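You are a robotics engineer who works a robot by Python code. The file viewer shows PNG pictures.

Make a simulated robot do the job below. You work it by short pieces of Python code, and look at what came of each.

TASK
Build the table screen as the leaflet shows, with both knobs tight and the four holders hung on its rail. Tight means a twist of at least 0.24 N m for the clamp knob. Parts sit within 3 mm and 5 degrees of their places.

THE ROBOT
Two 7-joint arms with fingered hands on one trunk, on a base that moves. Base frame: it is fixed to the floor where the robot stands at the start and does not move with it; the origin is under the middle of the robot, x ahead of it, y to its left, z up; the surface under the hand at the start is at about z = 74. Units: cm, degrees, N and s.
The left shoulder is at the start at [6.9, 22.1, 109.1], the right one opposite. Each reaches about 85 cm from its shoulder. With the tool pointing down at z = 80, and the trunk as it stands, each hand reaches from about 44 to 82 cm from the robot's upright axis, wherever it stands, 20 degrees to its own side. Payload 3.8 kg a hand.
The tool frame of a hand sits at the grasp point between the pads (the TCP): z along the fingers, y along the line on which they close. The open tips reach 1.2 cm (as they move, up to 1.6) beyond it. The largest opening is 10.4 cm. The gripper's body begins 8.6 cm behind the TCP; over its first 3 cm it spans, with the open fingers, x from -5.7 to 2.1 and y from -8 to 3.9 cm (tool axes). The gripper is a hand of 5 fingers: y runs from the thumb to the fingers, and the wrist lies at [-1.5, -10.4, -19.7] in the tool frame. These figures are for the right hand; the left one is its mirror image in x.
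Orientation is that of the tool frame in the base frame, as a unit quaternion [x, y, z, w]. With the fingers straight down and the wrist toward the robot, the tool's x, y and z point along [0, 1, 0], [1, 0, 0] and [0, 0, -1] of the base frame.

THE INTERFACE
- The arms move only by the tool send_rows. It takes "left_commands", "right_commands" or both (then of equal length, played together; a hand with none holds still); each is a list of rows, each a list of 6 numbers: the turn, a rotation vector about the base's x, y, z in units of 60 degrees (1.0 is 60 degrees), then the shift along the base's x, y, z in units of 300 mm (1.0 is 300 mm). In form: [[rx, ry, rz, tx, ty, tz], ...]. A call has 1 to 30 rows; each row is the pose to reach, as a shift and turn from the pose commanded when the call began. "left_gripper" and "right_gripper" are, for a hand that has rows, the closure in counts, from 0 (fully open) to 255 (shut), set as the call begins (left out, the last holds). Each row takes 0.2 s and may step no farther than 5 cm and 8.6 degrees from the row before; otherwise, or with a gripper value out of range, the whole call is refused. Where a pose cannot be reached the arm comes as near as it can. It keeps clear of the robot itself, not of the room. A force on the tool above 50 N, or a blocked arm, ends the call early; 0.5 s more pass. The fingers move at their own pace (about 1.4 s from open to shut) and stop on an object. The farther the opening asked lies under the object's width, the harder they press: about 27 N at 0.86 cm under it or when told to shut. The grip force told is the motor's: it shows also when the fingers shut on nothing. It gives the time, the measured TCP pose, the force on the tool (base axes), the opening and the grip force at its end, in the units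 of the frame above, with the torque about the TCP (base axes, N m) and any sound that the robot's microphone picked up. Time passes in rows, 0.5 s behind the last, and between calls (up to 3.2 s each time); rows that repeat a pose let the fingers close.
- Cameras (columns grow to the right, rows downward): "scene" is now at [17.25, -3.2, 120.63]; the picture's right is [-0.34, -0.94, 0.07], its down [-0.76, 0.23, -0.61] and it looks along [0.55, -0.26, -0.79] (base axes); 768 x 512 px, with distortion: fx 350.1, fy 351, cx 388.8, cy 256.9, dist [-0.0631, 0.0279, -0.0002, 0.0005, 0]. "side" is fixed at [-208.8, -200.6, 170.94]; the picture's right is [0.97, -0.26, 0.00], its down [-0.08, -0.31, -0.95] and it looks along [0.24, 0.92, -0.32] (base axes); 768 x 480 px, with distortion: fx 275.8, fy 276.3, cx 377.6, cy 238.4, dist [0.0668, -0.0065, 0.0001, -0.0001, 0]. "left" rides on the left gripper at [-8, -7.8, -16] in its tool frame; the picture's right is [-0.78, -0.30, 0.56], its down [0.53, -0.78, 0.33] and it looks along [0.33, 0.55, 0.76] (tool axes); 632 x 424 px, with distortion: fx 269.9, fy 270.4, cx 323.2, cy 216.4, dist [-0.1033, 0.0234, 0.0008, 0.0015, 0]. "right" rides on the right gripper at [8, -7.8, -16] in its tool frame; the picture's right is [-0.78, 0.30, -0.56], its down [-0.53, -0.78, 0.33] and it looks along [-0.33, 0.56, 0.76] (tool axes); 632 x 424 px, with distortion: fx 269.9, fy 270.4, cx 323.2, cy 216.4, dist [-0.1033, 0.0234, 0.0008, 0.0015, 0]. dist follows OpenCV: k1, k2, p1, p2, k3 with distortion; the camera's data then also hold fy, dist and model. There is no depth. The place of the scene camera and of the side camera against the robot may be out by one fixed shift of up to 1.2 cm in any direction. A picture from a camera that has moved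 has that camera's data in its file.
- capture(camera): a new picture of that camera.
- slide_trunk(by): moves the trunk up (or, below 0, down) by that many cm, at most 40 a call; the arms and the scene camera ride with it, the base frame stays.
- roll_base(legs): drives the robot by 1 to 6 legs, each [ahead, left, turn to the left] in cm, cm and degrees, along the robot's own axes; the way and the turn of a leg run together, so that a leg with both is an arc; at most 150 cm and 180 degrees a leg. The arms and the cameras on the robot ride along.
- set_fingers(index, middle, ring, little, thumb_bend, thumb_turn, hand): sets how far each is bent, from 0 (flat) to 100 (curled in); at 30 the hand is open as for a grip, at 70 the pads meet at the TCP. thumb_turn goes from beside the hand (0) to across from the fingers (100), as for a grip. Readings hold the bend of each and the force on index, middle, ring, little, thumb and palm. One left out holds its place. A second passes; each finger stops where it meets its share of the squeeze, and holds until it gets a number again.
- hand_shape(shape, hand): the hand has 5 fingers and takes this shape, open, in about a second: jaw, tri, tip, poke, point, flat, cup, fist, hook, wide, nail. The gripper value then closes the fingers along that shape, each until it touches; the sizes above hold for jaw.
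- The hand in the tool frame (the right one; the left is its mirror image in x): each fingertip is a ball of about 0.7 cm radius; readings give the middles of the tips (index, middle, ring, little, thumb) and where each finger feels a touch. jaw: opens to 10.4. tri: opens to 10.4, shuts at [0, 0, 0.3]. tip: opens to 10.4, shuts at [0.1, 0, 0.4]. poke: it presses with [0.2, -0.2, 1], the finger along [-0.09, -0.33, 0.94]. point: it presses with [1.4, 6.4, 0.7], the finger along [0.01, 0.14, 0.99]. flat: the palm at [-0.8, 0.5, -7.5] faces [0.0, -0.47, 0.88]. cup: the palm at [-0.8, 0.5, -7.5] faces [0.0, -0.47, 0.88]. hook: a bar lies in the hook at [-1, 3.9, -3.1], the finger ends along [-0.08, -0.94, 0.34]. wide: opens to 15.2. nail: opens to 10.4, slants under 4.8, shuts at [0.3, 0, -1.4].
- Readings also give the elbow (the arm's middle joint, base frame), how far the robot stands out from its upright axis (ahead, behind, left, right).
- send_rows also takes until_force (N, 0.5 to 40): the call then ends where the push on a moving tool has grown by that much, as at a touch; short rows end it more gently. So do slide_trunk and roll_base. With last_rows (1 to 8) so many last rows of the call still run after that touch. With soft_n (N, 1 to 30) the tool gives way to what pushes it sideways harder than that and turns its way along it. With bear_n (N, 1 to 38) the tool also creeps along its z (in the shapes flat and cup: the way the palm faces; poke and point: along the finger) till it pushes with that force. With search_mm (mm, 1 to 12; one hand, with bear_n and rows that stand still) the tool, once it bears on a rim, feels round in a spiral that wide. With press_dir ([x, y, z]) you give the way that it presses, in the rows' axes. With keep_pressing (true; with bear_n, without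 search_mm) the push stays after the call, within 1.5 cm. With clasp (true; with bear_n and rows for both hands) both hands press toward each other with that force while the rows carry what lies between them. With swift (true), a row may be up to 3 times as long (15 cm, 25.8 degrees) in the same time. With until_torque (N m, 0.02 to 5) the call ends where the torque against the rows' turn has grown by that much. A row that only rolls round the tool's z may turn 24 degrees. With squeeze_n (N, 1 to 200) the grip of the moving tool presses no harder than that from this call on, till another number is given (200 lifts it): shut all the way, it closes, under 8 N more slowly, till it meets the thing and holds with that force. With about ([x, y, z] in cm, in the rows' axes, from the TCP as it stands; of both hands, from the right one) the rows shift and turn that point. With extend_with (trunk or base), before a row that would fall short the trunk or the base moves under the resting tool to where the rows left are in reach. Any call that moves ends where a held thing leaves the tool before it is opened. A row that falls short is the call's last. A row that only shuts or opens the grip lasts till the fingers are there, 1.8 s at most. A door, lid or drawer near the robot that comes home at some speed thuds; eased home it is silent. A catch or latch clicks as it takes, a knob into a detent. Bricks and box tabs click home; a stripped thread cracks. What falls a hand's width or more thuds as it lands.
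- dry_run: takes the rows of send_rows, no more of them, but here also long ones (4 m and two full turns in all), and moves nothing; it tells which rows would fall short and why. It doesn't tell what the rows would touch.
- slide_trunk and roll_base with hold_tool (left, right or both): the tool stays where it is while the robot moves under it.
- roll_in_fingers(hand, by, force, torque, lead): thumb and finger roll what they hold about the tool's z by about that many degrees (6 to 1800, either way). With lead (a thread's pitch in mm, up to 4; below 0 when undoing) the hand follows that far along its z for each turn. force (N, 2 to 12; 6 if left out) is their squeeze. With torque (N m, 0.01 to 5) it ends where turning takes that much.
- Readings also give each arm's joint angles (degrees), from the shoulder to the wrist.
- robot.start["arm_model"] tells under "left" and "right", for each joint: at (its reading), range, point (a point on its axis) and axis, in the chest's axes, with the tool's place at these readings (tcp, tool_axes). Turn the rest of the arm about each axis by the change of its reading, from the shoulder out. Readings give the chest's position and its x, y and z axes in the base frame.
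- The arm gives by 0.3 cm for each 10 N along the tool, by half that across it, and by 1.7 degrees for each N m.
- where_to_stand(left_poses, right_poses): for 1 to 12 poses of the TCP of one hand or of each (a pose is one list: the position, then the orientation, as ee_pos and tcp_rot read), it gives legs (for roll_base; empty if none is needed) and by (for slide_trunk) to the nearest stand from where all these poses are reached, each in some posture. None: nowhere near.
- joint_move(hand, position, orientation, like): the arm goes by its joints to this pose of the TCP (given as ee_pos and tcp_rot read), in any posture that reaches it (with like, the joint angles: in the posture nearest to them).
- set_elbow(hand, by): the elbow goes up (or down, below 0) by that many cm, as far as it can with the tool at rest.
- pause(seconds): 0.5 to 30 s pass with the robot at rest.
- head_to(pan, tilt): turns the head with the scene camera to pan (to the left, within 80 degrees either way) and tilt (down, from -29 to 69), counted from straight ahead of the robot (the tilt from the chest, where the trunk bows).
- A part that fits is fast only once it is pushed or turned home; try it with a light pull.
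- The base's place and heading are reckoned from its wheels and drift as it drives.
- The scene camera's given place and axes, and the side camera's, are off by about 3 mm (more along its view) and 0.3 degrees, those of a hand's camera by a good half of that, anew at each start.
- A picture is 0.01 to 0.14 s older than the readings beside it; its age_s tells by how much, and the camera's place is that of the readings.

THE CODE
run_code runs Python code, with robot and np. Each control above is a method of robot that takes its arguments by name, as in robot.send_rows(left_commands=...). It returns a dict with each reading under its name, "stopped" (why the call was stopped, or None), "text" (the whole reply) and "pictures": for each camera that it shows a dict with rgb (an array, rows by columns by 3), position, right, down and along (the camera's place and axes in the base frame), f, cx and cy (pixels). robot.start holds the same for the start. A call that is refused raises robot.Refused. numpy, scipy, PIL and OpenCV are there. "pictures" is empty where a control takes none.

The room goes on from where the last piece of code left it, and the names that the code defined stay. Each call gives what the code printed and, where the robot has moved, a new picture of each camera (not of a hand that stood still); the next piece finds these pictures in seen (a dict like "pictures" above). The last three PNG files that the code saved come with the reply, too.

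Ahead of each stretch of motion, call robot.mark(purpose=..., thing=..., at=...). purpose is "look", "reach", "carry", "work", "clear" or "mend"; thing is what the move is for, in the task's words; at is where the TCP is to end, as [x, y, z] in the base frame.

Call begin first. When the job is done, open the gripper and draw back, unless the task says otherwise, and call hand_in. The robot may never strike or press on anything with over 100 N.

Request:
begin()

```text
The code runs in /workdir/runs/start0.
time_s: 0.0
left_ee_pos: [56.06, 5.82, 103.92]
left_tcp_rot: [0.707, 0.707, 0.001, 0.001]
left_wrist_force: [-0.5, -0.8, 0.3]
left_moment: [-0.03, 0.0, -0.02]
left_finger_gap: 10.37
left_gripper_force: 0.0
left_shape: jaw
left_bend: [30.0, 30.0, 30.0, 30.0, 30.0, 97.0]
left_finger forces: [0.0, 0.1, 0.0, 0.0, 0.0, 0.0]
left_fingertips: [[-0.46, 5.82, 0.26], [1.08, 5.92, 0.41], [2.85, 6.02, -0.09], [4.3, 5.71, -1.85], [0.04, -5.92, 0.17]]
left_joint angles: [80.0, 15.1, -38.7, 101.5, 33.3, -115.1, 45.3]
left_elbow: [34.42, 28.09, 100.85]
right_ee_pos: [38.1, -39.62, 98.94]
right_tcp_rot: [0.707, 0.708, 0.0, 0.0]
right_wrist_force: [-0.3, -0.4, 0.7]
right_moment: [-0.06, -0.02, 0.01]
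right_finger_gap: 10.37
right_gripper_force: 0.0
right_shape: jaw
right_bend: [30.0, 30.0, 30.0, 30.0, 30.0, 97.0]
right_finger forces: [0.1, 0.0, 0.0, 0.0, 0.1, 0.0]
right_fingertips: [[0.63, 5.77, 0.35], [-1.04, 5.87, 0.38], [-2.85, 5.87, -0.05], [-4.3, 5.79, -1.84], [-0.06, -5.86, 0.22]]
right_joint angles: [57.0, 133.6, -41.4, 134.3, 110.0, -42.2, 15.5]
right_elbow: [-4.75, -44.62, 124.01]
trunk travel left (down, up): [-17.5, 28.1]
robot x, y, heading: [0.29, -0.14, 0.1]
stands out: [63.6, 33.2, 34.9, 51.7]
chest position: [2.97, 0.01, 109.83]
chest axes: [[0.9785, 0.0, -0.2061], [0.0, 1.0, 0.0001], [0.2061, -0.0001, 0.9785]]
head pan, tilt: [-20.1, 41.4]
at 0 s; pictures: scene, right, left, side
```

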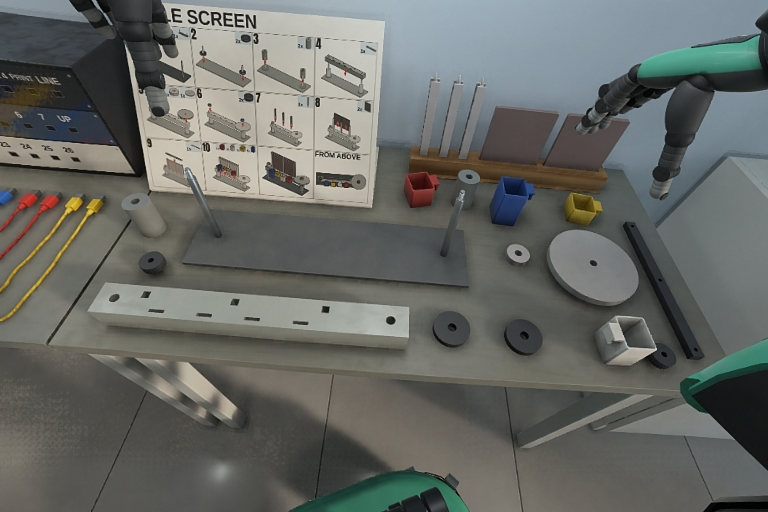

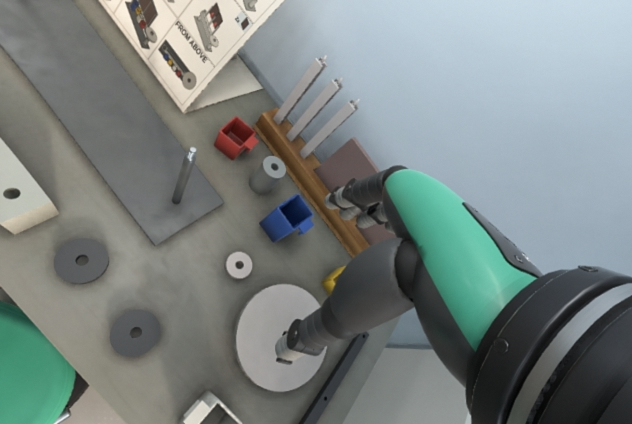

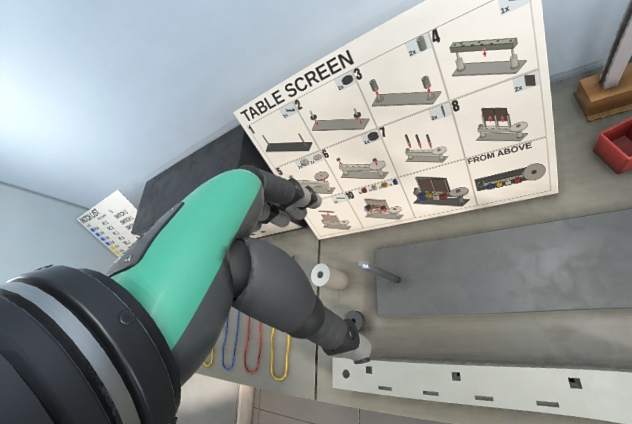

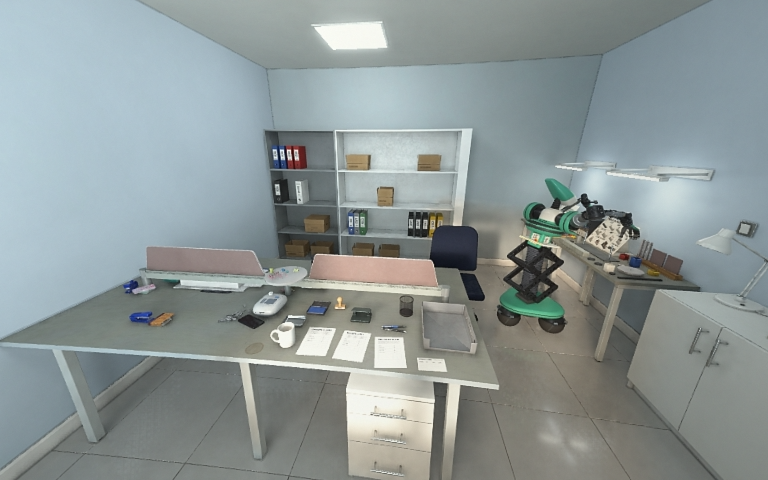

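```python
from PIL import Image
import cv2, os, json
print(os.getcwd())
S=robot.start
print(S.keys())
P=S['pictures']
for k,v in P.items():
    print(k,{a:(b if a!='rgb' else b.shape) for a,b in v.items()})
    Image.fromarray(v['rgb']).save(f'start_{k}.png')
def crop(img,box,s,name):
    im=Image.fromarray(img).crop(box)
    im=im.resize((int(im.width*s),int(im.height*s)),Image.LANCZOS)
    im.save(name)
crop(P['scene']['rgb'],(120,0,400,215),5,'a.png')
crop(P['left']['rgb'],(230,0,570,245),4,'b.png')
print(S['arm_model'])
```

```text
/workdir/runs/start0
dict_keys(['stopped', 'text', 'time_s', 'left_ee_pos', 'left_tcp_rot', 'left_wrist_force', 'left_moment', 'left_finger_gap', 'left_gripper_force', 'left_shape', 'left_bend', 'left_finger forces', 'left_fingertips', 'left_joint angles', 'left_elbow', 'right_ee_pos', 'right_tcp_rot', 'right_wrist_force', 'right_moment', 'right_finger_gap', 'right_gripper_force', 'right_shape', 'right_bend', 'right_finger forces', 'right_fingertips', 'right_joint angles', 'right_elbow', 'trunk travel left (down, up)', 'robot x, y, heading', 'stands out', 'chest position', 'chest axes', 'head pan, tilt', 'pictures', 'arm_model'])
scene {'position': array([ 17.25,  -3.2 , 120.63]), 'right': array([-0.3356, -0.9394,  0.0706]), 'down': array([-0.7628,  0.227 , -0.6055]), 'along': array([ 0.5527, -0.257 , -0.7927]), 'f': 350.1, 'cx': 388.8, 'cy': 256.9, 'fy': 351.0, 'dist': array([-0.0631,  0.0279, -0.0002,  0.0005,  0.    ]), 'model': 'radial', 'age_s': 0.11, 'rgb': (512, 768, 3)}
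right {'position': array([ 30.16, -31.83, 114.83]), 'right': array([ 0.2962, -0.7773,  0.5551]), 'down': array([-0.7769, -0.5342, -0.3334]), 'along': array([ 0.5556, -0.3325, -0.762 ]), 'f': 269.9, 'cx': 323.2, 'cy': 216.4, 'fy': 270.4, 'dist': array([-0.1033,  0.0234,  0.0008,  0.0015,  0.    ]), 'model': 'radial', 'age_s': 0.125, 'rgb': (424, 632, 3)}
left {'position': array([ 48.33,  -2.29, 119.82]), 'right': array([-0.2949, -0.7767, -0.5566]), 'down': array([-0.7776,  0.5336, -0.3326]), 'along': array([ 0.5554,  0.3347, -0.7612]), 'f': 269.9, 'cx': 323.2, 'cy': 216.4, 'fy': 270.4, 'dist': array([-0.1033,  0.0234,  0.0008,  0.0015,  0.    ]), 'model': 'radial', 'age_s': 0.116, 'rgb': (424, 632, 3)}
side {'position': array([-208.8 , -200.6 ,  170.94]), 'right': array([ 0.9668, -0.2554,  0.    ]), 'down': array([-0.0806, -0.3051, -0.9489]), 'along': array([ 0.2424,  0.9174, -0.3155]), 'f': 275.8, 'cx': 377.6, 'cy': 238.4, 'fy': 276.3, 'dist': array([ 0.0668, -0.0065,  0.0001, -0.0001,  0.    ]), 'model': 'radial', 'age_s': 0.135, 'rgb': (480, 768, 3)}
{'left': {'at': [79.98, 15.08, -38.73, 101.49, 33.26, -115.06, 45.3], 'range': [[-66.0, 170.0], [-23.0, 147.0], [-147.0, 147.0], [2.0, 144.0], [-164.0, 164.0], [-115.0, 115.0], [-172.0, 172.0]], 'point': [[3.97, 15.22, 0.02], [3.97, 22.12, 0.02], [12.3, 24.4, -1.45], [32.61, 27.93, -2.69], [36.6, 21.57, 5.22], [38.84, 7.21, 22.14], [42.98, 7.22, 18.52]], 'axis': [[0.0, -1.0, 0.0001], [0.1738, 0.0001, 0.9848], [-0.9509, -0.2602, 0.1679], [0.0911, -0.7533, -0.6513], [-0.1006, 0.6438, -0.7586], [-0.4672, -0.7037, -0.5353], [-0.7531, -0.0005, 0.6579]], 'slides': [False, False, False, False, False, False, False], 'tcp': [53.12, 5.72, 4.98], 'tool_axes': [[-0.0007, 1.0, -0.0001], [0.9787, 0.0007, 0.2055], [0.2055, 0.0001, -0.9787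]]}, 'right': {'at': [56.96, 133.56, -41.44, 134.31, 110.04, -42.18, 15.54], 'range': [[-66.0, 170.0], [-23.0, 147.0], [-147.0, 147.0], [2.0, 144.0], [-164.0, 164.0], [-115.0, 115.0], [-172.0, 172.0]], 'point': [[3.97, -15.2, 0.02], [3.97, -22.1, 0.02], [-1.09, -28.45, 3.31], [-10.51, -44.61, 12.08], [0.27, -45.2, 13.64], [22.21, -41.19, 13.64], [26.35, -41.19, 10.03]], 'axis': [[0.0, -1.0, 0.0001], [-0.5451, -0.0001, -0.8384], [-0.5778, -0.7246, 0.3757], [-0.0947, 0.5167, 0.8509], [0.9837, 0.1798, 0.0003], [0.176, -0.9635, 0.2019], [0.7535, -0.0001, -0.6575]], 'slides': [False, False, False, False, False, False, False], 'tcp': [36.5, -39.69, -3.5], 'tool_axes': [[0.0001, 1.0, 0.0], [0.9785, -0.0001, 0.2061], [0.2061, 0.0, -0.9785]]}}
at 0 s; pictures: start_side.png, a.png, b.png
```

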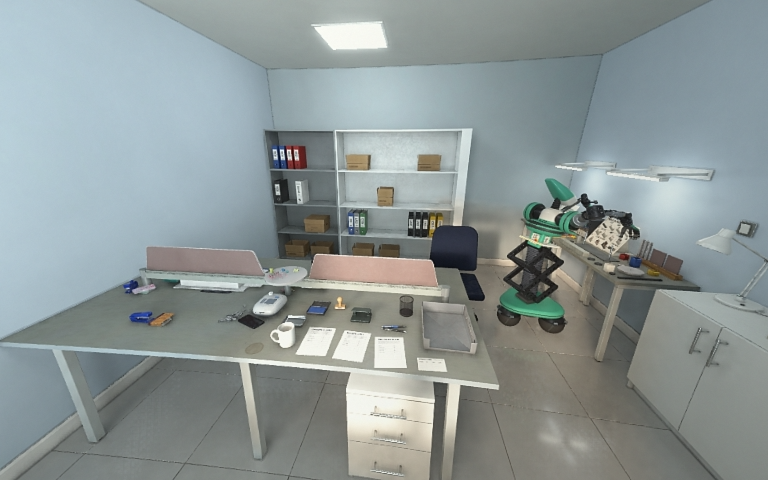

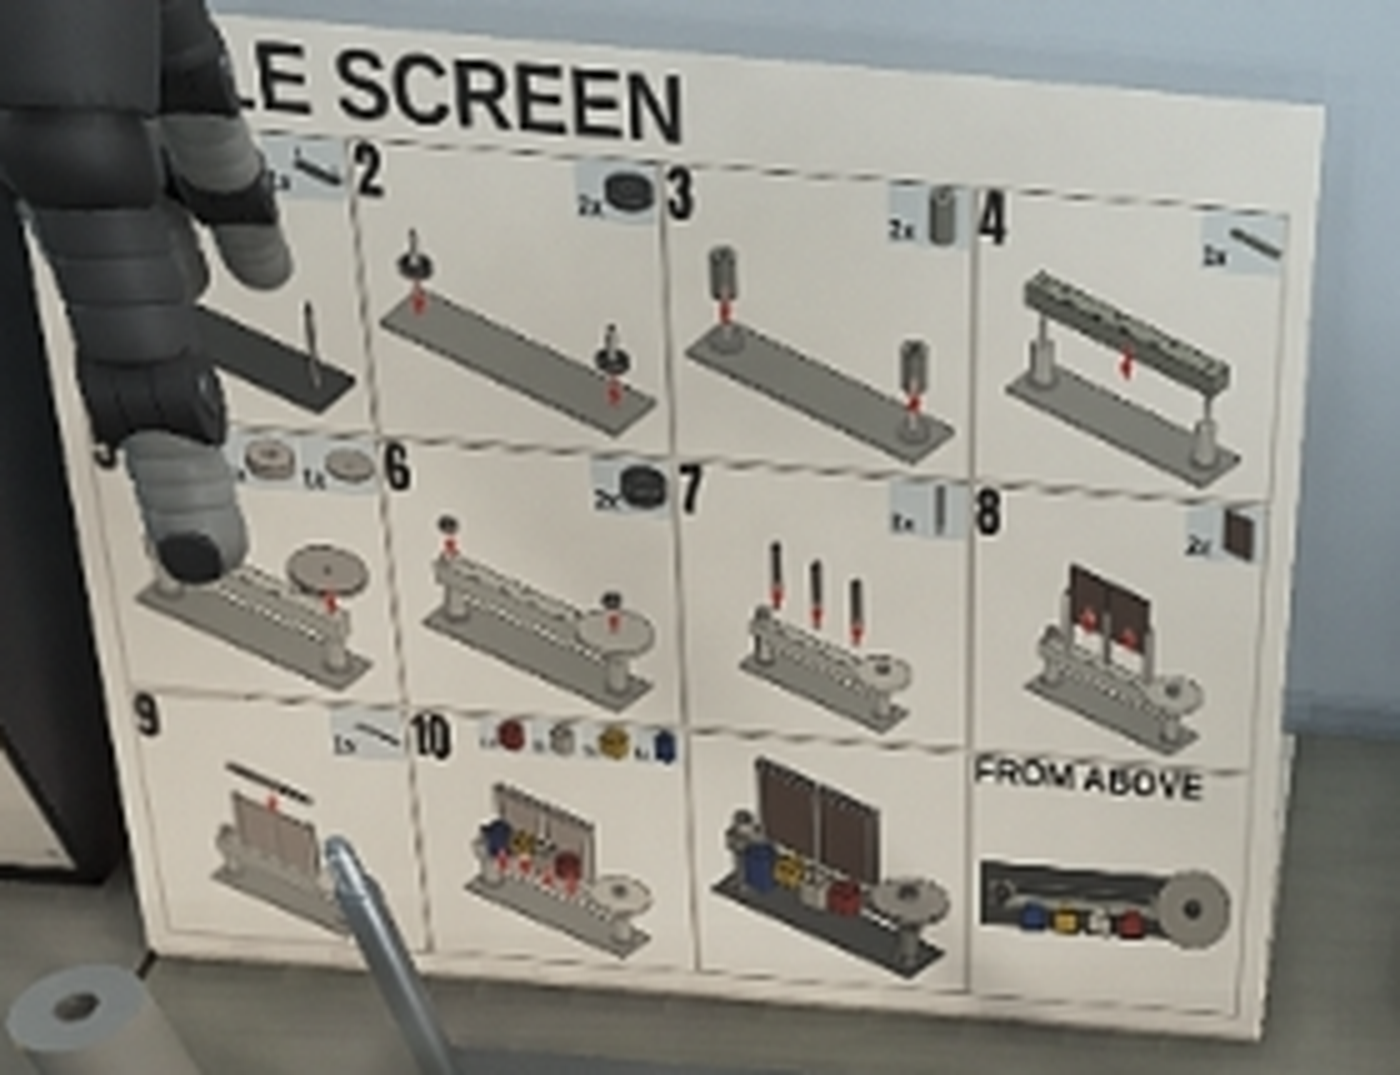

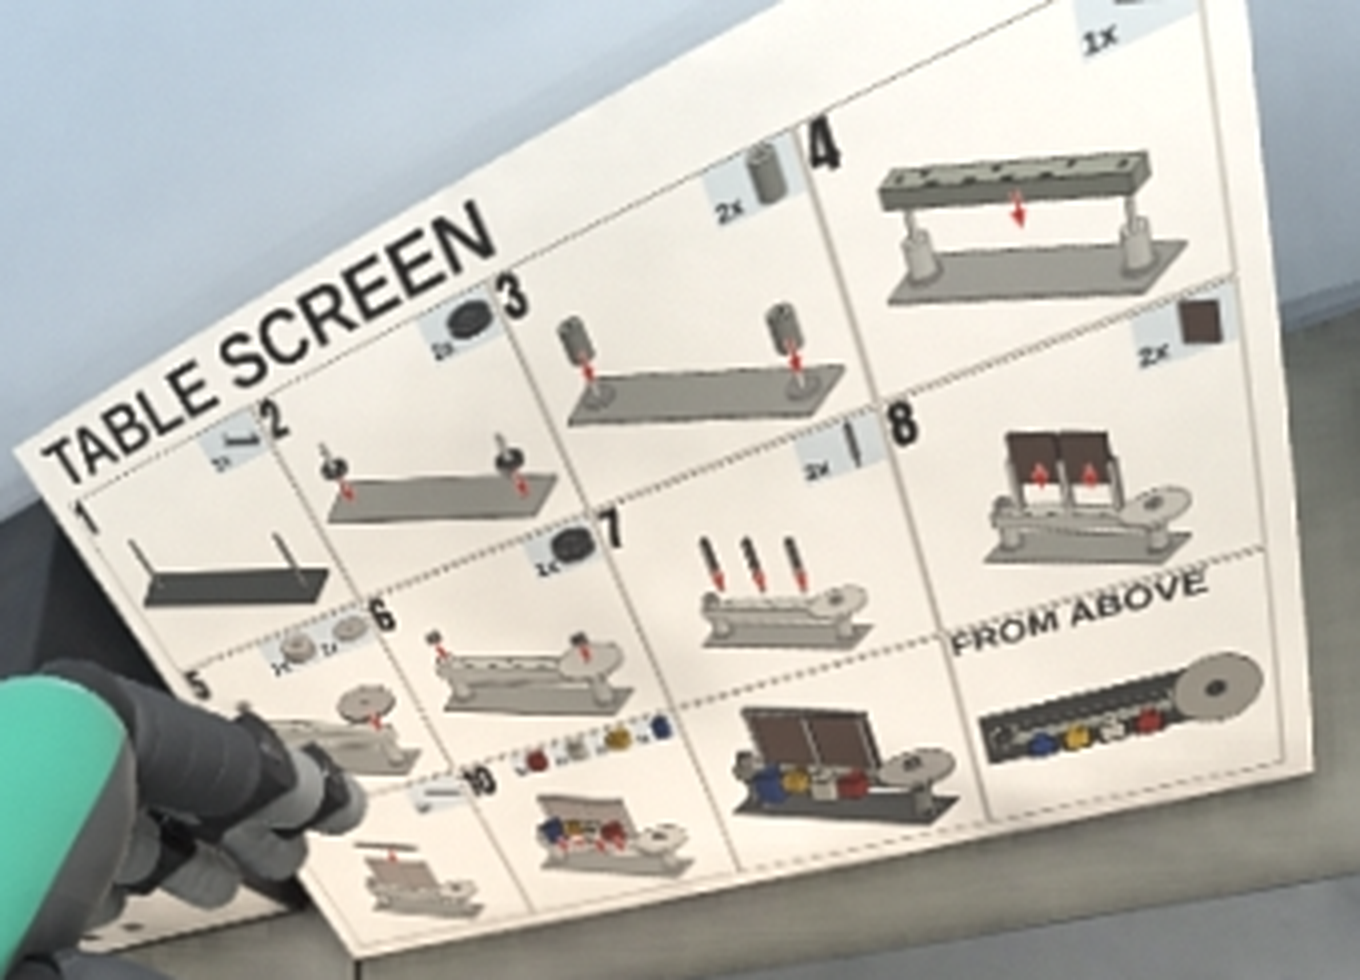

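```python
from scipy.spatial.transform import Rotation as Rot
from scipy.optimize import least_squares
np.set_printoptions(precision=2,suppress=True,linewidth=160)
def KD(c):
    return np.array([[c['f'],0,c['cx']],[0,c.get('fy',c['f']),c['cy']],[0,0,1.]]),np.array(c['dist'],float)
def Rc(c):
    M=np.array([c['right'],c['down'],c['along']],float)
    u,s,vt=np.linalg.svd(M); return u@vt
def proj(c,X):
    X=np.atleast_2d(np.array(X,float)); K,D=KD(c)
    q=(X-c['position'])@Rc(c).T
    x=q[:,0]/q[:,2];y=q[:,1]/q[:,2];r2=x*x+y*y
    rad=1+D[0]*r2+D[1]*r2**2+D[4]*r2**3
    xd=x*rad+2*D[2]*x*y+D[3]*(r2+2*x*x); yd=y*rad+D[2]*(r2+2*y*y)+2*D[3]*x*y
    return np.c_[K[0,0]*xd+K[0,2],K[1,1]*yd+K[1,2]]
def ray(c,uv):
    K,D=KD(c)
    p=cv2.undistortPointsIter(np.array([[uv]],float),K,D,None,None,(cv2.TERM_CRITERIA_COUNT|cv2.TERM_CRITERIA_EPS,100,1e-10))[0,0]
    d=Rc(c).T@np.array([p[0],p[1],1.]); return d/np.linalg.norm(d)
def onz(c,uv,z):
    d=ray(c,uv); return c['position']+d*(z-c['position'][2])/d[2]
def tri(*obs):
    A=np.zeros((3,3));b=np.zeros(3)
    for c,uv in obs:
        d=ray(c,uv);M=np.eye(3)-np.outer(d,d);A+=M;b+=M@c['position']
    X=np.linalg.solve(A,b)
    return X,[np.round(proj(c,X)[0]-uv,1) for c,uv in obs]
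from PIL import ImageDraw
def zoom(c,box,s,name,pts=None,lines=None,grid=True,gain=1.0,gamma=1.0):
    img=c['rgb'] if isinstance(c,dict) else c
    if gain!=1 or gamma!=1: img=np.clip(255*(img/255.*gain)**gamma,0,255).astype(np.uint8)
    im=Image.fromarray(img).crop(box)
    im=im.resize((int(im.width*s),int(im.height*s)),Image.BICUBIC)
    d=ImageDraw.Draw(im)
    T=lambda u,v:((u-box[0]+0.5)*s,(v-box[1]+0.5)*s)
    if grid:
        st=10 if s>=5 else 20
        for u in range((box[0]//st+1)*st,box[2],st):
            x,_=T(u,0); d.line([(x,0),(x,8)],fill=(255,255,0)); d.text((x+2,8),str(u),fill=(255,255,0))
        for v in range((box[1]//st+1)*st,box[3],st):
            _,y=T(0,v); d.line([(0,y),(8,y)],fill=(255,255,0)); d.text((10,y-5),str(v),fill=(255,255,0))
    if pts is not None:
        for u,v in pts:
            x,y=T(u,v); d.ellipse([x-2,y-2,x+2,y+2],fill=(255,0,0))
    if lines is not None:
        for L in lines:
            d.line([T(*p) for p in L],fill=(0,255,0),width=1)
    if name: im.save(name)
    return im
S0=P['scene'];R0=P['right'];L0=P['left']
zoom(S0,(390,60,650,240),5,'a.png')
zoom(S0,(420,210,720,390),5,'b.png')
zoom(S0,(70,150,420,360),4,'c.png')
```

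```text
at 0 s; pictures: a.png, b.png, c.png
```

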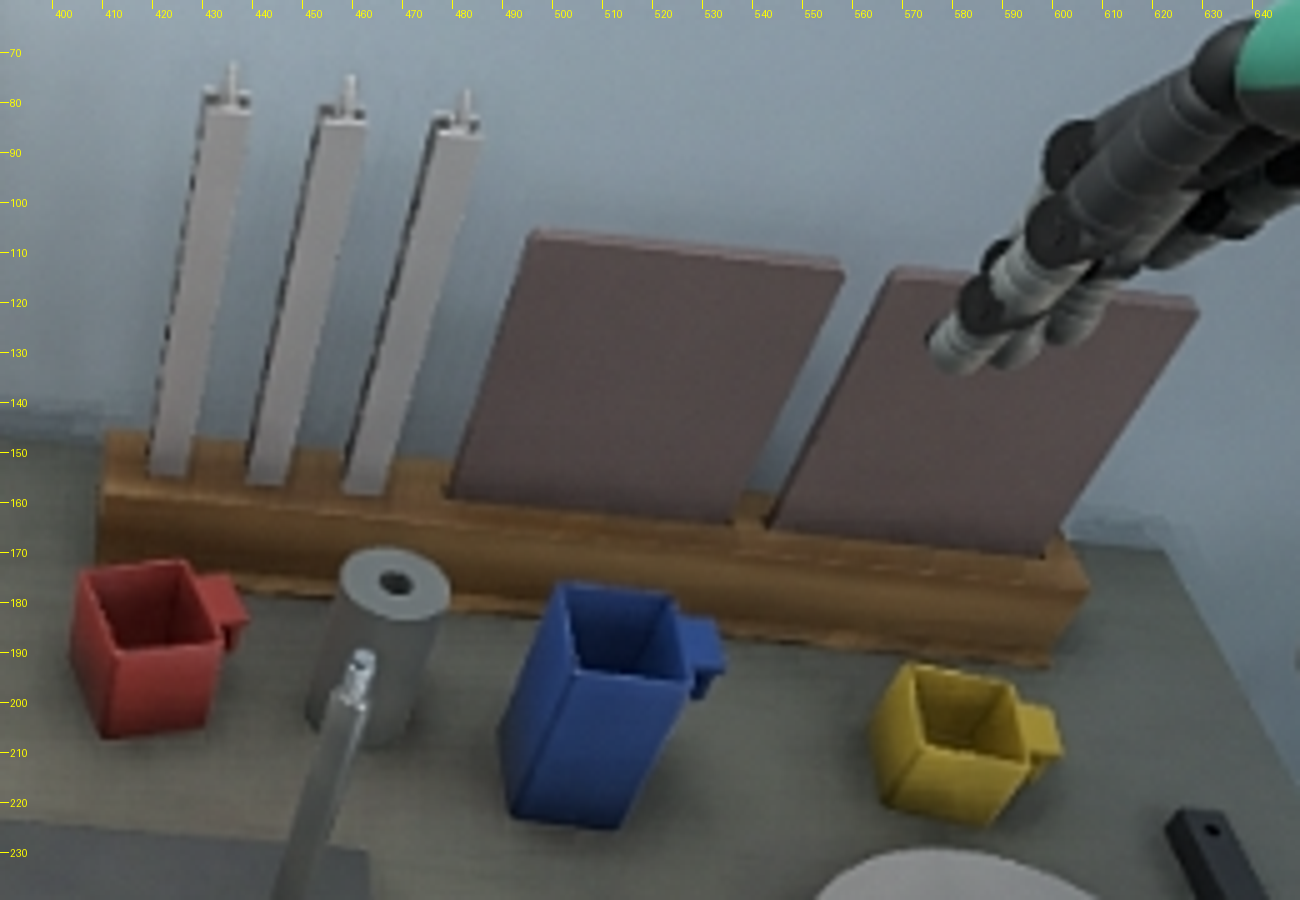

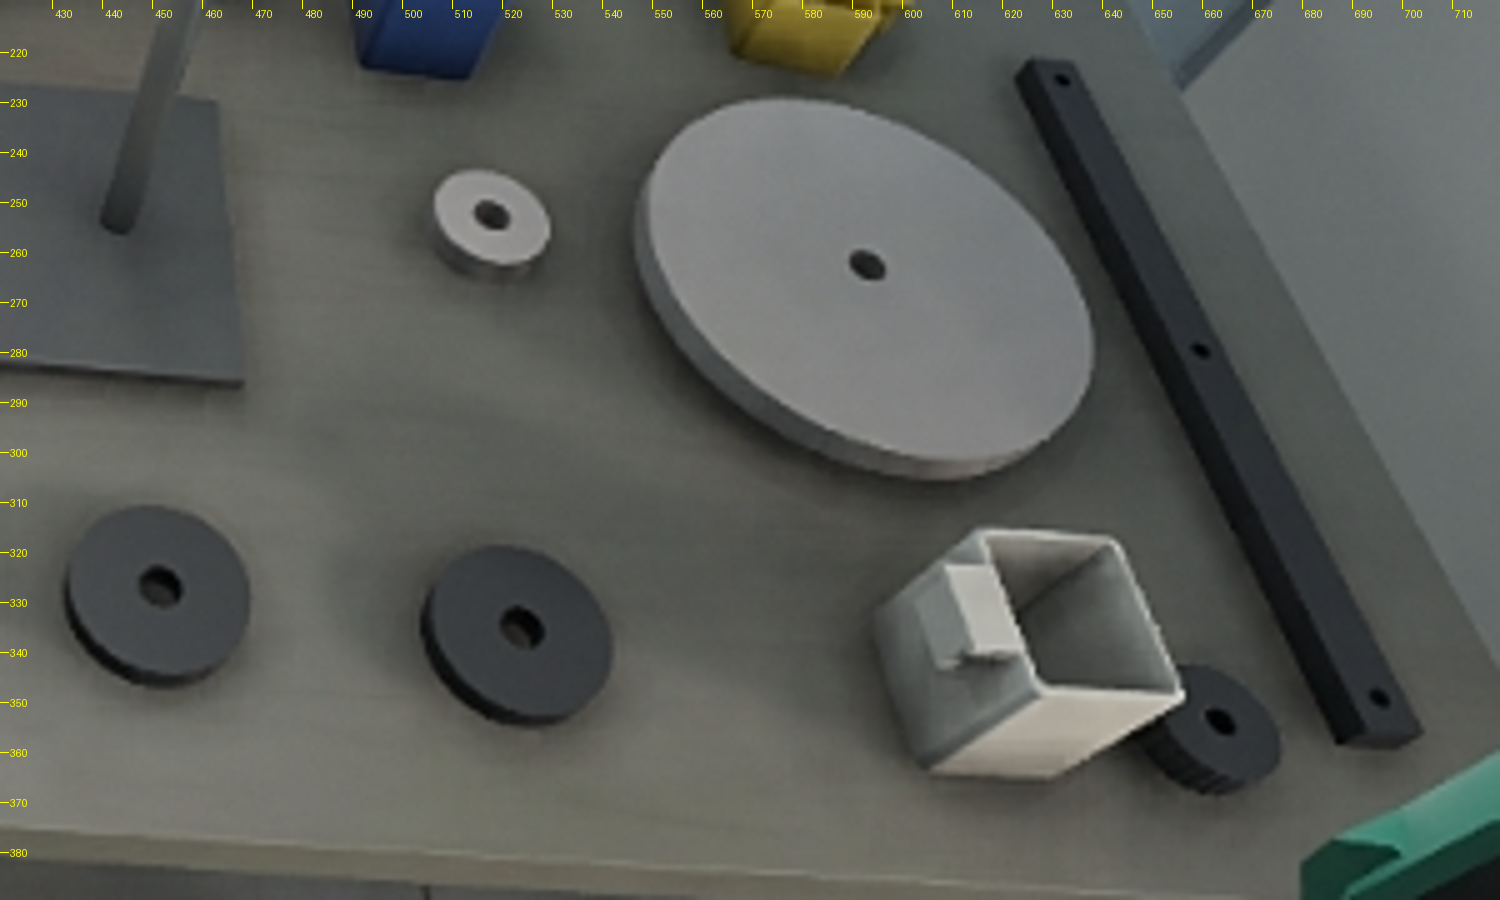

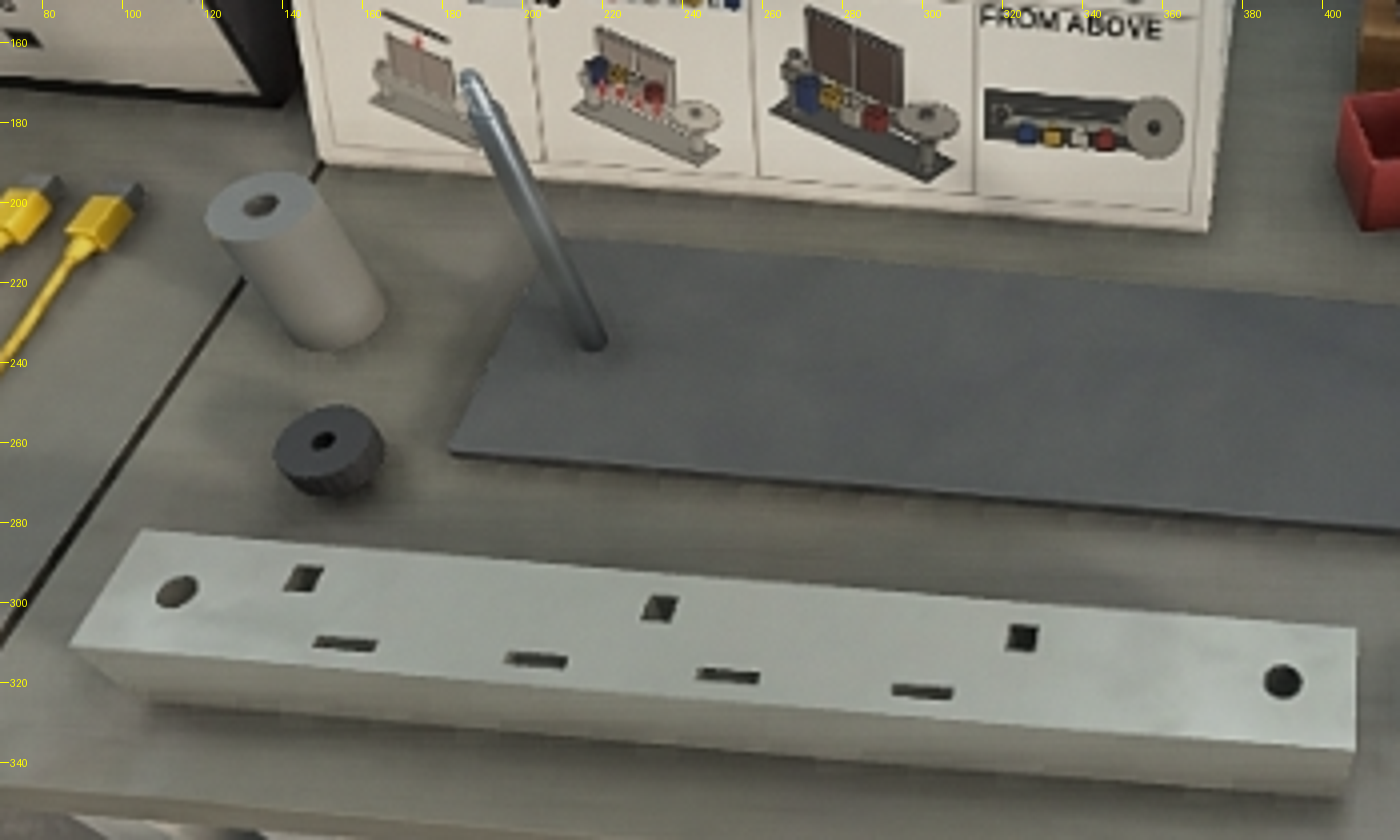

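```python
def topview(c,z,xr,yr,s,name=None,gain=1.0):
    xs=np.arange(xr[1],xr[0],-1/s);ys=np.arange(yr[1],yr[0],-1/s)
    X,Y=np.meshgrid(xs,ys,indexing='ij')
    Pts=np.c_[X.ravel(),Y.ravel(),np.full(X.size,z)]
    uv=proj(c,Pts).reshape(X.shape+(2,)).astype(np.float32)
    q=((Pts-c['position'])@Rc(c).T).reshape(X.shape+(3,))
    bad=(q[...,2]<=0)|(np.hypot(q[...,0],q[...,1])>1.9*q[...,2])
    uv[bad]=-10
    im=cv2.remap(c['rgb'],uv[...,0],uv[...,1],cv2.INTER_CUBIC)
    im=Image.fromarray(np.clip(im*float(gain),0,255).astype(np.uint8));d=ImageDraw.Draw(im)
    st=5 if s<25 else 1
    for x in range(int(np.ceil(xr[0]/st))*st,int(xr[1])+1,st):
        py=(xr[1]-x)*s; d.line([(0,py),(8,py)],fill=(255,255,0)); d.text((10,py-5),str(x),fill=(255,255,0))
        for y in range(int(np.ceil(yr[0]/st))*st,int(yr[1])+1,st):
            px=(yr[1]-y)*s; d.point([(px,py),(px+1,py),(px,py+1),(px+1,py+1)],fill=(255,255,0))
    for y in range(int(np.ceil(yr[0]/st))*st,int(yr[1])+1,st):
        px=(yr[1]-y)*s; d.line([(px,0),(px,8)],fill=(255,255,0)); d.text((px+2,8),str(y),fill=(255,255,0))
    if name: im.save(name)
    return im
topview(S0,74,(10,90),(-80,35),12,'a.png',1.3)
zoom(R0,(130,40,400,300),5,'b.png')
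zoom(L0,(290,230,632,424),4,'c.png')
```

```text
at 0 s; pictures: a.png, b.png, c.png
```

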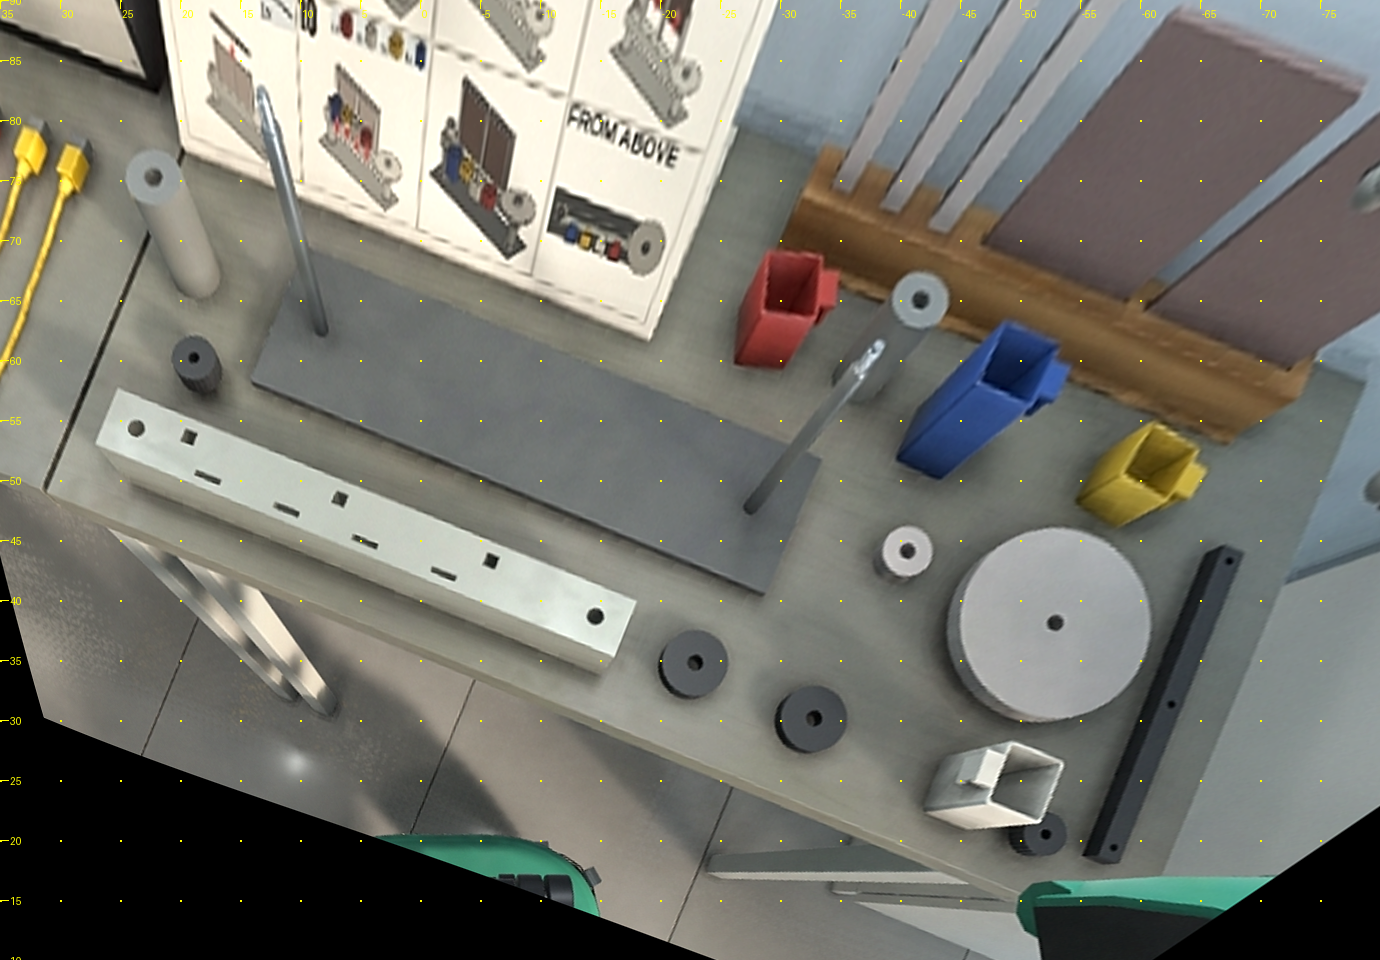

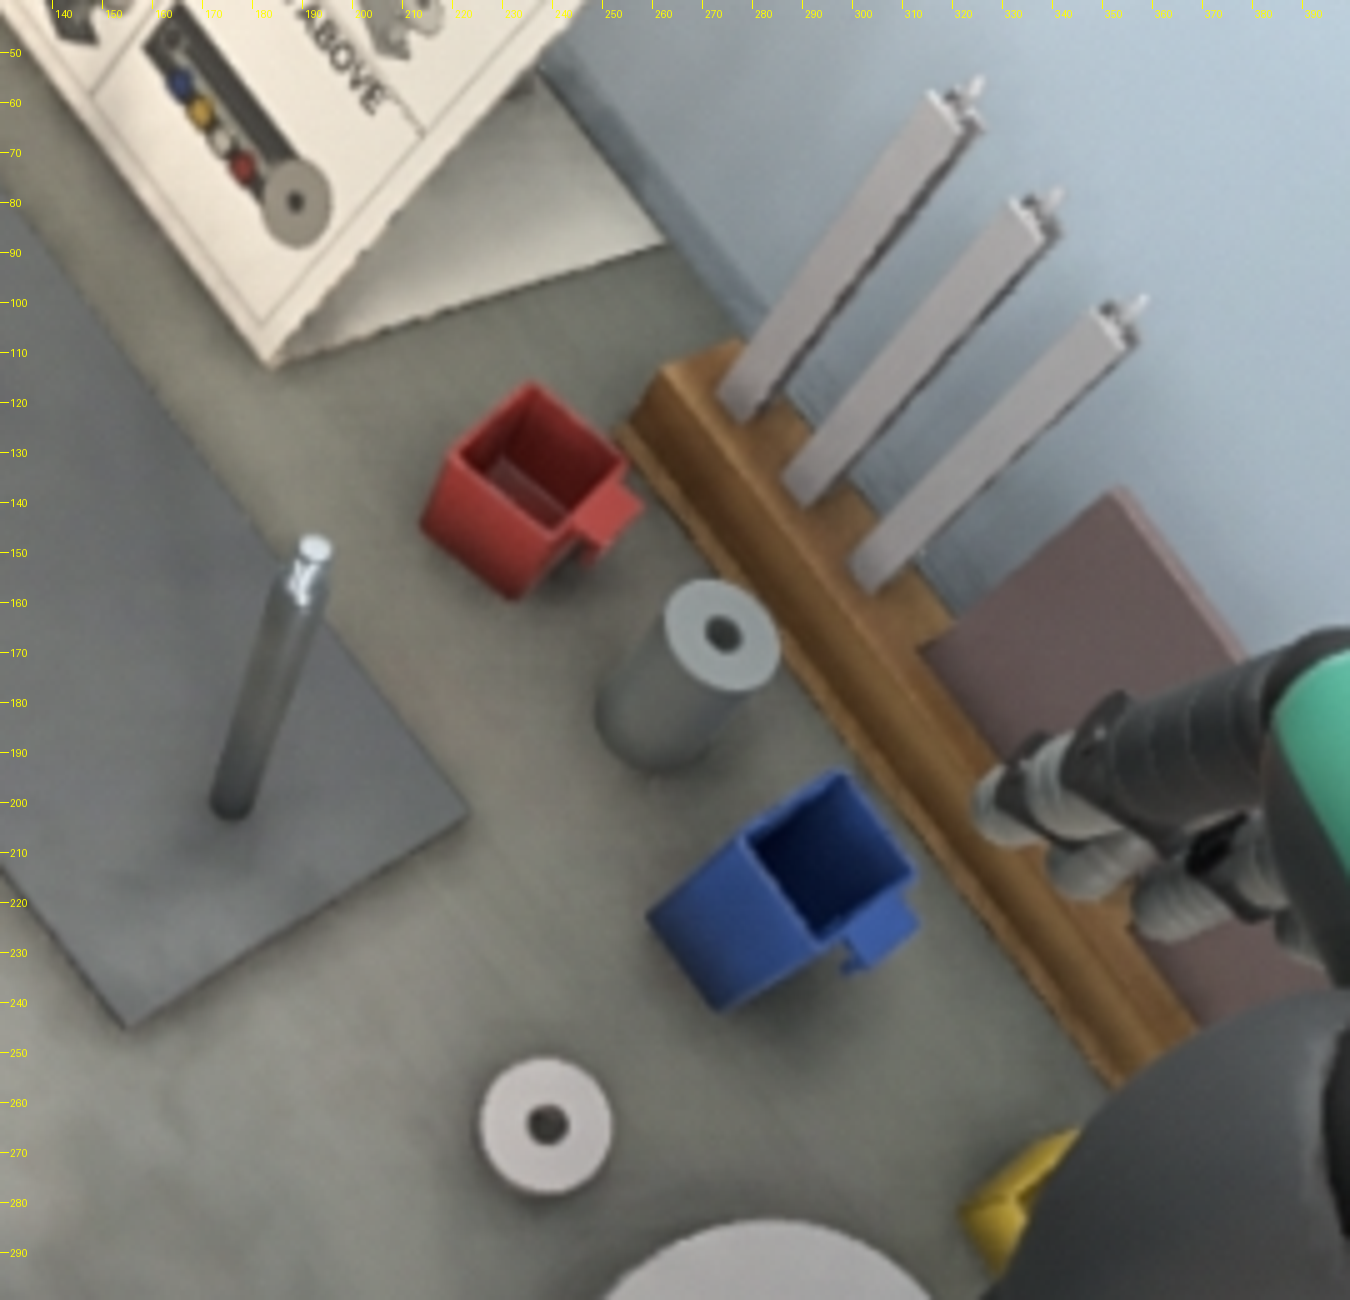

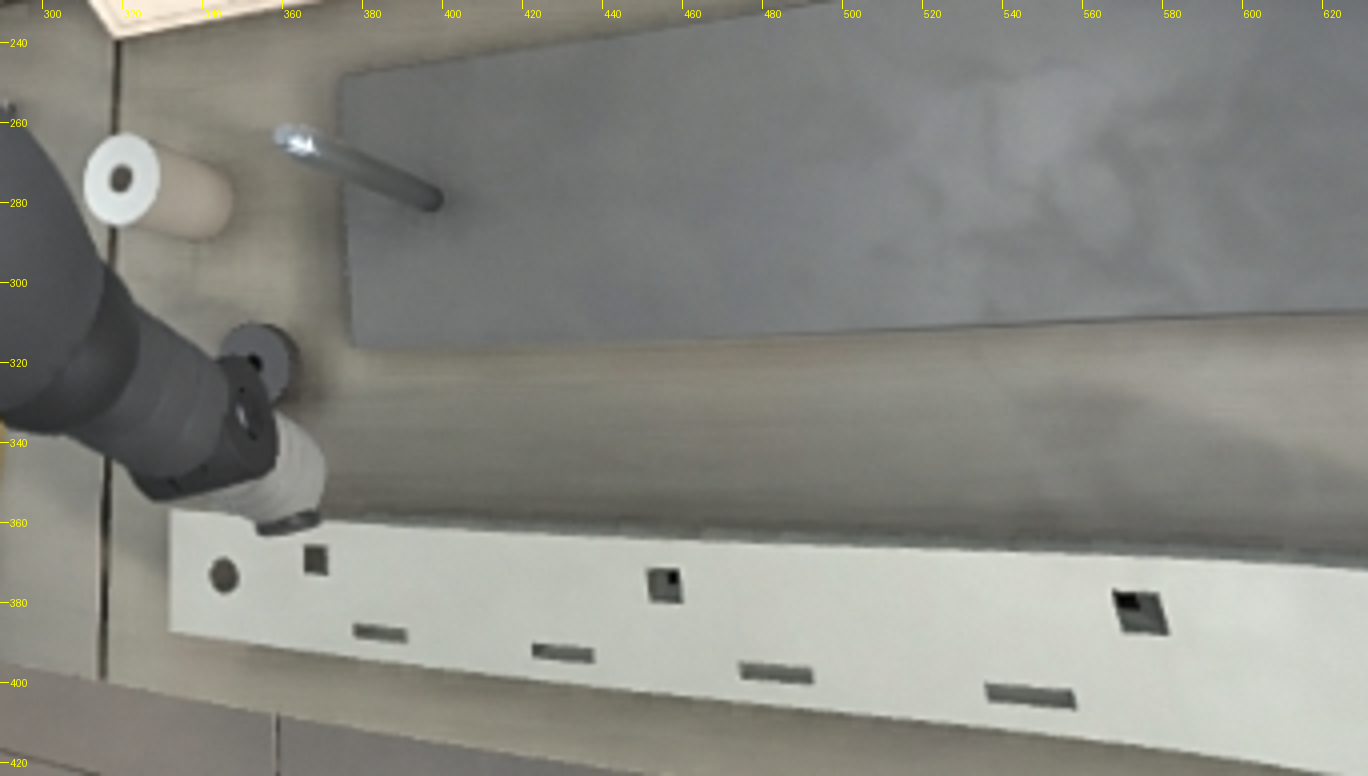

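```python
obs={
'rodR_base':[('S',(443.3,254)),('R',(175.8,200))],
'rodR_tip':[('S',(462.2,191)),('R',(192.3,149))],
'washer':[('S',(517.8,252.3)),('R',(239,264.5))],
'spR':[('S',(468.6,176)),('R',(274,166.3))],
'pl_nr':[('S',(468,285.5)),('R',(155,245))],
'pl_fr':[('S',(463,229.8)),('R',(223,201.5))],
'disc1':[('S',(451.6,326.8)),('R',(82,260))],
'disc2':[('S',(524,335)),('R',(137,331))],
'railR':[('S',(390,319.7)),('R',(11.5,193.5))],
'post1':[('S',(436,72.5)),('R',(325,55.5))],
'post2':[('S',(459.5,75)),('R',(341,77.5))],
'post3':[('S',(482.6,78)),('R',(358,99))],
'leaf_r':[('S',(371.5,207)),('R',(183.6,113)),('L',(558,193))],
'rodL_base':[('S',(217.7,234.5)),('L',(397,279))],
'rodL_tip':[('S',(186.5,168.5)),('L',(361,263))],
'spL':[('S',(134.5,200.5)),('L',(319.7,274))],
'knobL':[('S',(150,259.5)),('L',(353,320))],
'railL':[('S',(113.6,297.3)),('L',(345.3,373.2))],
'sq1':[('S',(145.3,293.8)),('L',(368.2,369.4))],
'sq2':[('S',(234.5,301.5)),('L',(455.5,375.8))],
'sq3':[('S',(325,308.7)),('L',(574.5,382.5))],
'sl1':[('S',(155.7,310.3)),('L',(384.3,387.5))],
'sl2':[('S',(203.4,314.3)),('L',(430,392.7))],
'sl3':[('S',(251.4,318.3)),('L',(483.5,397.7))],
'sl4':[('S',(300,322.2)),('L',(547.2,403.5))],
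'pl_nl':[('S',(182,262.3)),('L',(377.3,316))],
}
C={'S':S0,'R':R0,'L':L0}
for k,v in obs.items():
    X,e=tri(*[(C[a],np.array(b)) for a,b in v]); print(k,X,e)
def adj(c,dp,dr):
    c2=dict(c); M=Rot.from_rotvec(np.radians(dr)).as_matrix()
    c2['position']=c['position']+dp
    for a in('right','down','along'): c2[a]=M@c[a]
    return c2
def resid(p):
    CC={'S':adj(S0,p[0:3],p[3:6]),'R':adj(R0,p[6:9],p[9:12]),'L':adj(L0,p[12:15],p[15:18])}
    r=[]
    for k,v in obs.items():
        X,e=tri(*[(CC[a],np.array(b)) for a,b in v])
        for a,b in v: r+=list((proj(CC[a],X)[0]-b)/0.5)
    r+=list(p[0:3]/0.7)+list(p[3:6]/0.25)+list(p[6:9]/0.15)+list(p[9:12]/0.15)+list(p[12:15]/0.15)+list(p[15:18]/0.15)
    return np.array(r)
sol=least_squares(resid,np.zeros(18),diff_step=None,x_scale=0.1);p=sol.x
print(p.reshape(-1,3),sol.cost)
CC={'S':adj(S0,p[0:3],p[3:6]),'R':adj(R0,p[6:9],p[9:12]),'L':adj(L0,p[12:15],p[15:18])}
PT={}
for k,v in obs.items():
    X,e=tri(*[(CC[a],np.array(b)) for a,b in v]); PT[k]=X; print(k,X,e)
```

```text
rodR_base [ 46.42 -26.61  75.79] [array([0.3, 0.4]), array([ 0.1, -0.5])]
rodR_tip [ 46.49 -26.58  89.42] [array([0.5, 1. ]), array([ 0.5, -1.4])]
washer [ 42.74 -38.85  76.25] [array([0.6, 0.6]), array([ 0.2, -1. ])]
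spR [ 57.31 -35.55  81.39] [array([0.4, 0.8]), array([ 0.3, -0.9])]
pl_nr [ 39.69 -27.88  75.56] [array([0.7, 0.8]), array([ 0.3, -1.2])]
pl_fr [ 50.14 -32.17  75.98] [array([0.3, 0.5]), array([ 0.2, -0.7])]
disc1 [ 34.06 -22.24  75.68] [array([0.7, 0.7]), array([ 0.3, -1.2])]
disc2 [ 29.72 -31.81  75.62] [array([0.1, 0.1]), array([ 0. , -0.2])]
railR [ 36.42 -13.48  78.61] [array([0.8, 1. ]), array([ 0.5, -1.6])]
post1 [ 69.24 -32.09  94.25] [array([0.1, 1.3]), array([ 0.8, -1.2])]
post2 [ 67.67 -35.7   94.24] [array([0.1, 1.5]), array([ 1. , -1.4])]
post3 [ 66.36 -39.42  94.14] [array([0.1, 1. ]), array([ 0.6, -0.9])]
leaf_r [ 61.12 -18.64  74.39] [array([-1.5,  1.4]), array([ 0.7, -0.8]), array([ 2.3, -1.1])]
rodL_base [61.33  8.28 75.49] [array([-2.3,  0.1]), array([ 1.9, -0.9])]
rodL_tip [61.22  8.22 89.24] [array([-2.6, -0.2]), array([ 2.3, -0.9])]
spL [66.62 18.77 81.22] [array([-2.8, -0.5]), array([ 2. , -0.6])]
knobL [58.36 18.21 76.23] [array([-2.3, -0.1]), array([ 1.6, -0.6])]
railL [50.95 21.5  78.49] [array([-3. , -0.1]), array([ 2. , -0.7])]
sq1 [50.27 17.49 78.53] [array([-2.9, -0. ]), array([ 2.1, -0.8])]
sq2 [45.63  6.13 78.34] [array([-2.6,  0.4]), array([ 2.4, -1. ])]
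sq3 [40.94 -5.33 78.27] [array([-2.2,  0.7]), array([ 3., -1.])]
sl1 [47.28 16.13 78.39] [array([-2.9,  0.1]), array([ 2.1, -0.8])]
sl2 [44.82 10.18 78.38] [array([-2.7,  0.3]), array([ 2.3, -0.9])]
sl3 [42.39  4.23 78.34] [array([-2.5,  0.4]), array([ 2.5, -0.9])]
sl4 [39.94 -1.74 78.32] [array([-2.3,  0.6]), array([ 2.8, -0.9])]
pl_nl [57.43 14.11 75.09] [array([-3., -0.]), array([ 2.3, -0.9])]
[[-0.48  0.33 -0.03]
 [ 0.22  0.    0.17]
 [ 0.    0.01  0.09]
 [ 0.02 -0.02 -0.03]
 [ 0.02 -0.02 -0.08]
 [-0.05 -0.01 -0.02]] 6.399187065715005
rodR_base [ 46.77 -26.49  74.73] [array([-0.2, -0.3]), array([-0.1,  0.4])]
rodR_tip [ 46.81 -26.47  88.76] [array([-0. , -0.1]), array([-0. ,  0.1])]
washer [ 43.09 -39.1   75.02] [array([0.2, 0.2]), array([ 0. , -0.3])]
spR [ 58.02 -35.7   80.37] [array([-0., -0.]), array([-0.,  0.])]
pl_nr [ 39.87 -27.79  74.5 ] [array([0.2, 0.2]), array([ 0.1, -0.3])]
pl_fr [ 50.65 -32.21  74.85] [array([-0.1, -0.1]), array([-0. ,  0.2])]
disc1 [ 34.08 -22.01  74.73] [array([0.1, 0.1]), array([ 0. , -0.2])]
disc2 [ 29.65 -31.82  74.56] [array([-0.3, -0.3]), array([-0.1,  0.5])]
railR [ 36.46 -13.08  77.79] [array([0.1, 0.2]), array([ 0.1, -0.3])]
post1 [ 70.06 -32.11  93.71] [array([0. , 0.1]), array([ 0.1, -0.1])]
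post2 [ 68.49 -35.81  93.68] [array([0. , 0.3]), array([ 0.2, -0.3])]
post3 [ 67.18 -39.63  93.55] [array([-0. , -0.3]), array([-0.2,  0.2])]
leaf_r [ 61.27 -18.49  74.  ] [array([ 0.1, -0.1]), array([-0.1,  0. ]), array([-0.1,  0. ])]
rodL_base [61.62  8.78 74.59] [array([ 0., -0.]), array([-0.,  0.])]
rodL_tip [61.55  8.71 88.55] [array([0.1, 0. ]), array([-0.1,  0. ])]
spL [67.16 19.58 80.24] [array([-0.1, -0. ]), array([ 0.1, -0. ])]
knobL [58.63 18.95 75.25] [array([0.4, 0. ]), array([-0.3,  0.1])]
railL [51.05 22.29 77.56] [array([-0.1, -0. ]), array([ 0., -0.])]
sq1 [50.35 18.18 77.64] [array([-0.1, -0. ]), array([ 0.1, -0. ])]
sq2 [45.61  6.54 77.55] [array([-0.1,  0. ]), array([ 0., -0.])]
sq3 [40.86 -5.12 77.58] [array([ 0.1, -0. ]), array([-0.1,  0. ])]
sl1 [47.29 16.77 77.52] [array([-0.,  0.]), array([ 0., -0.])]
sl2 [44.79 10.67 77.57] [array([-0.,  0.]), array([ 0., -0.])]
sl3 [42.31  4.61 77.58] [array([ 0.1, -0. ]), array([-0.1,  0. ])]
sl4 [39.83 -1.47 77.6 ] [array([ 0.1, -0. ]), array([-0.1,  0. ])]
pl_nl [57.67 14.74 74.13] [array([-0.5,  0. ]), array([ 0.4, -0.2])]
at 0 s; pictures: none, as the robot has not moved
```

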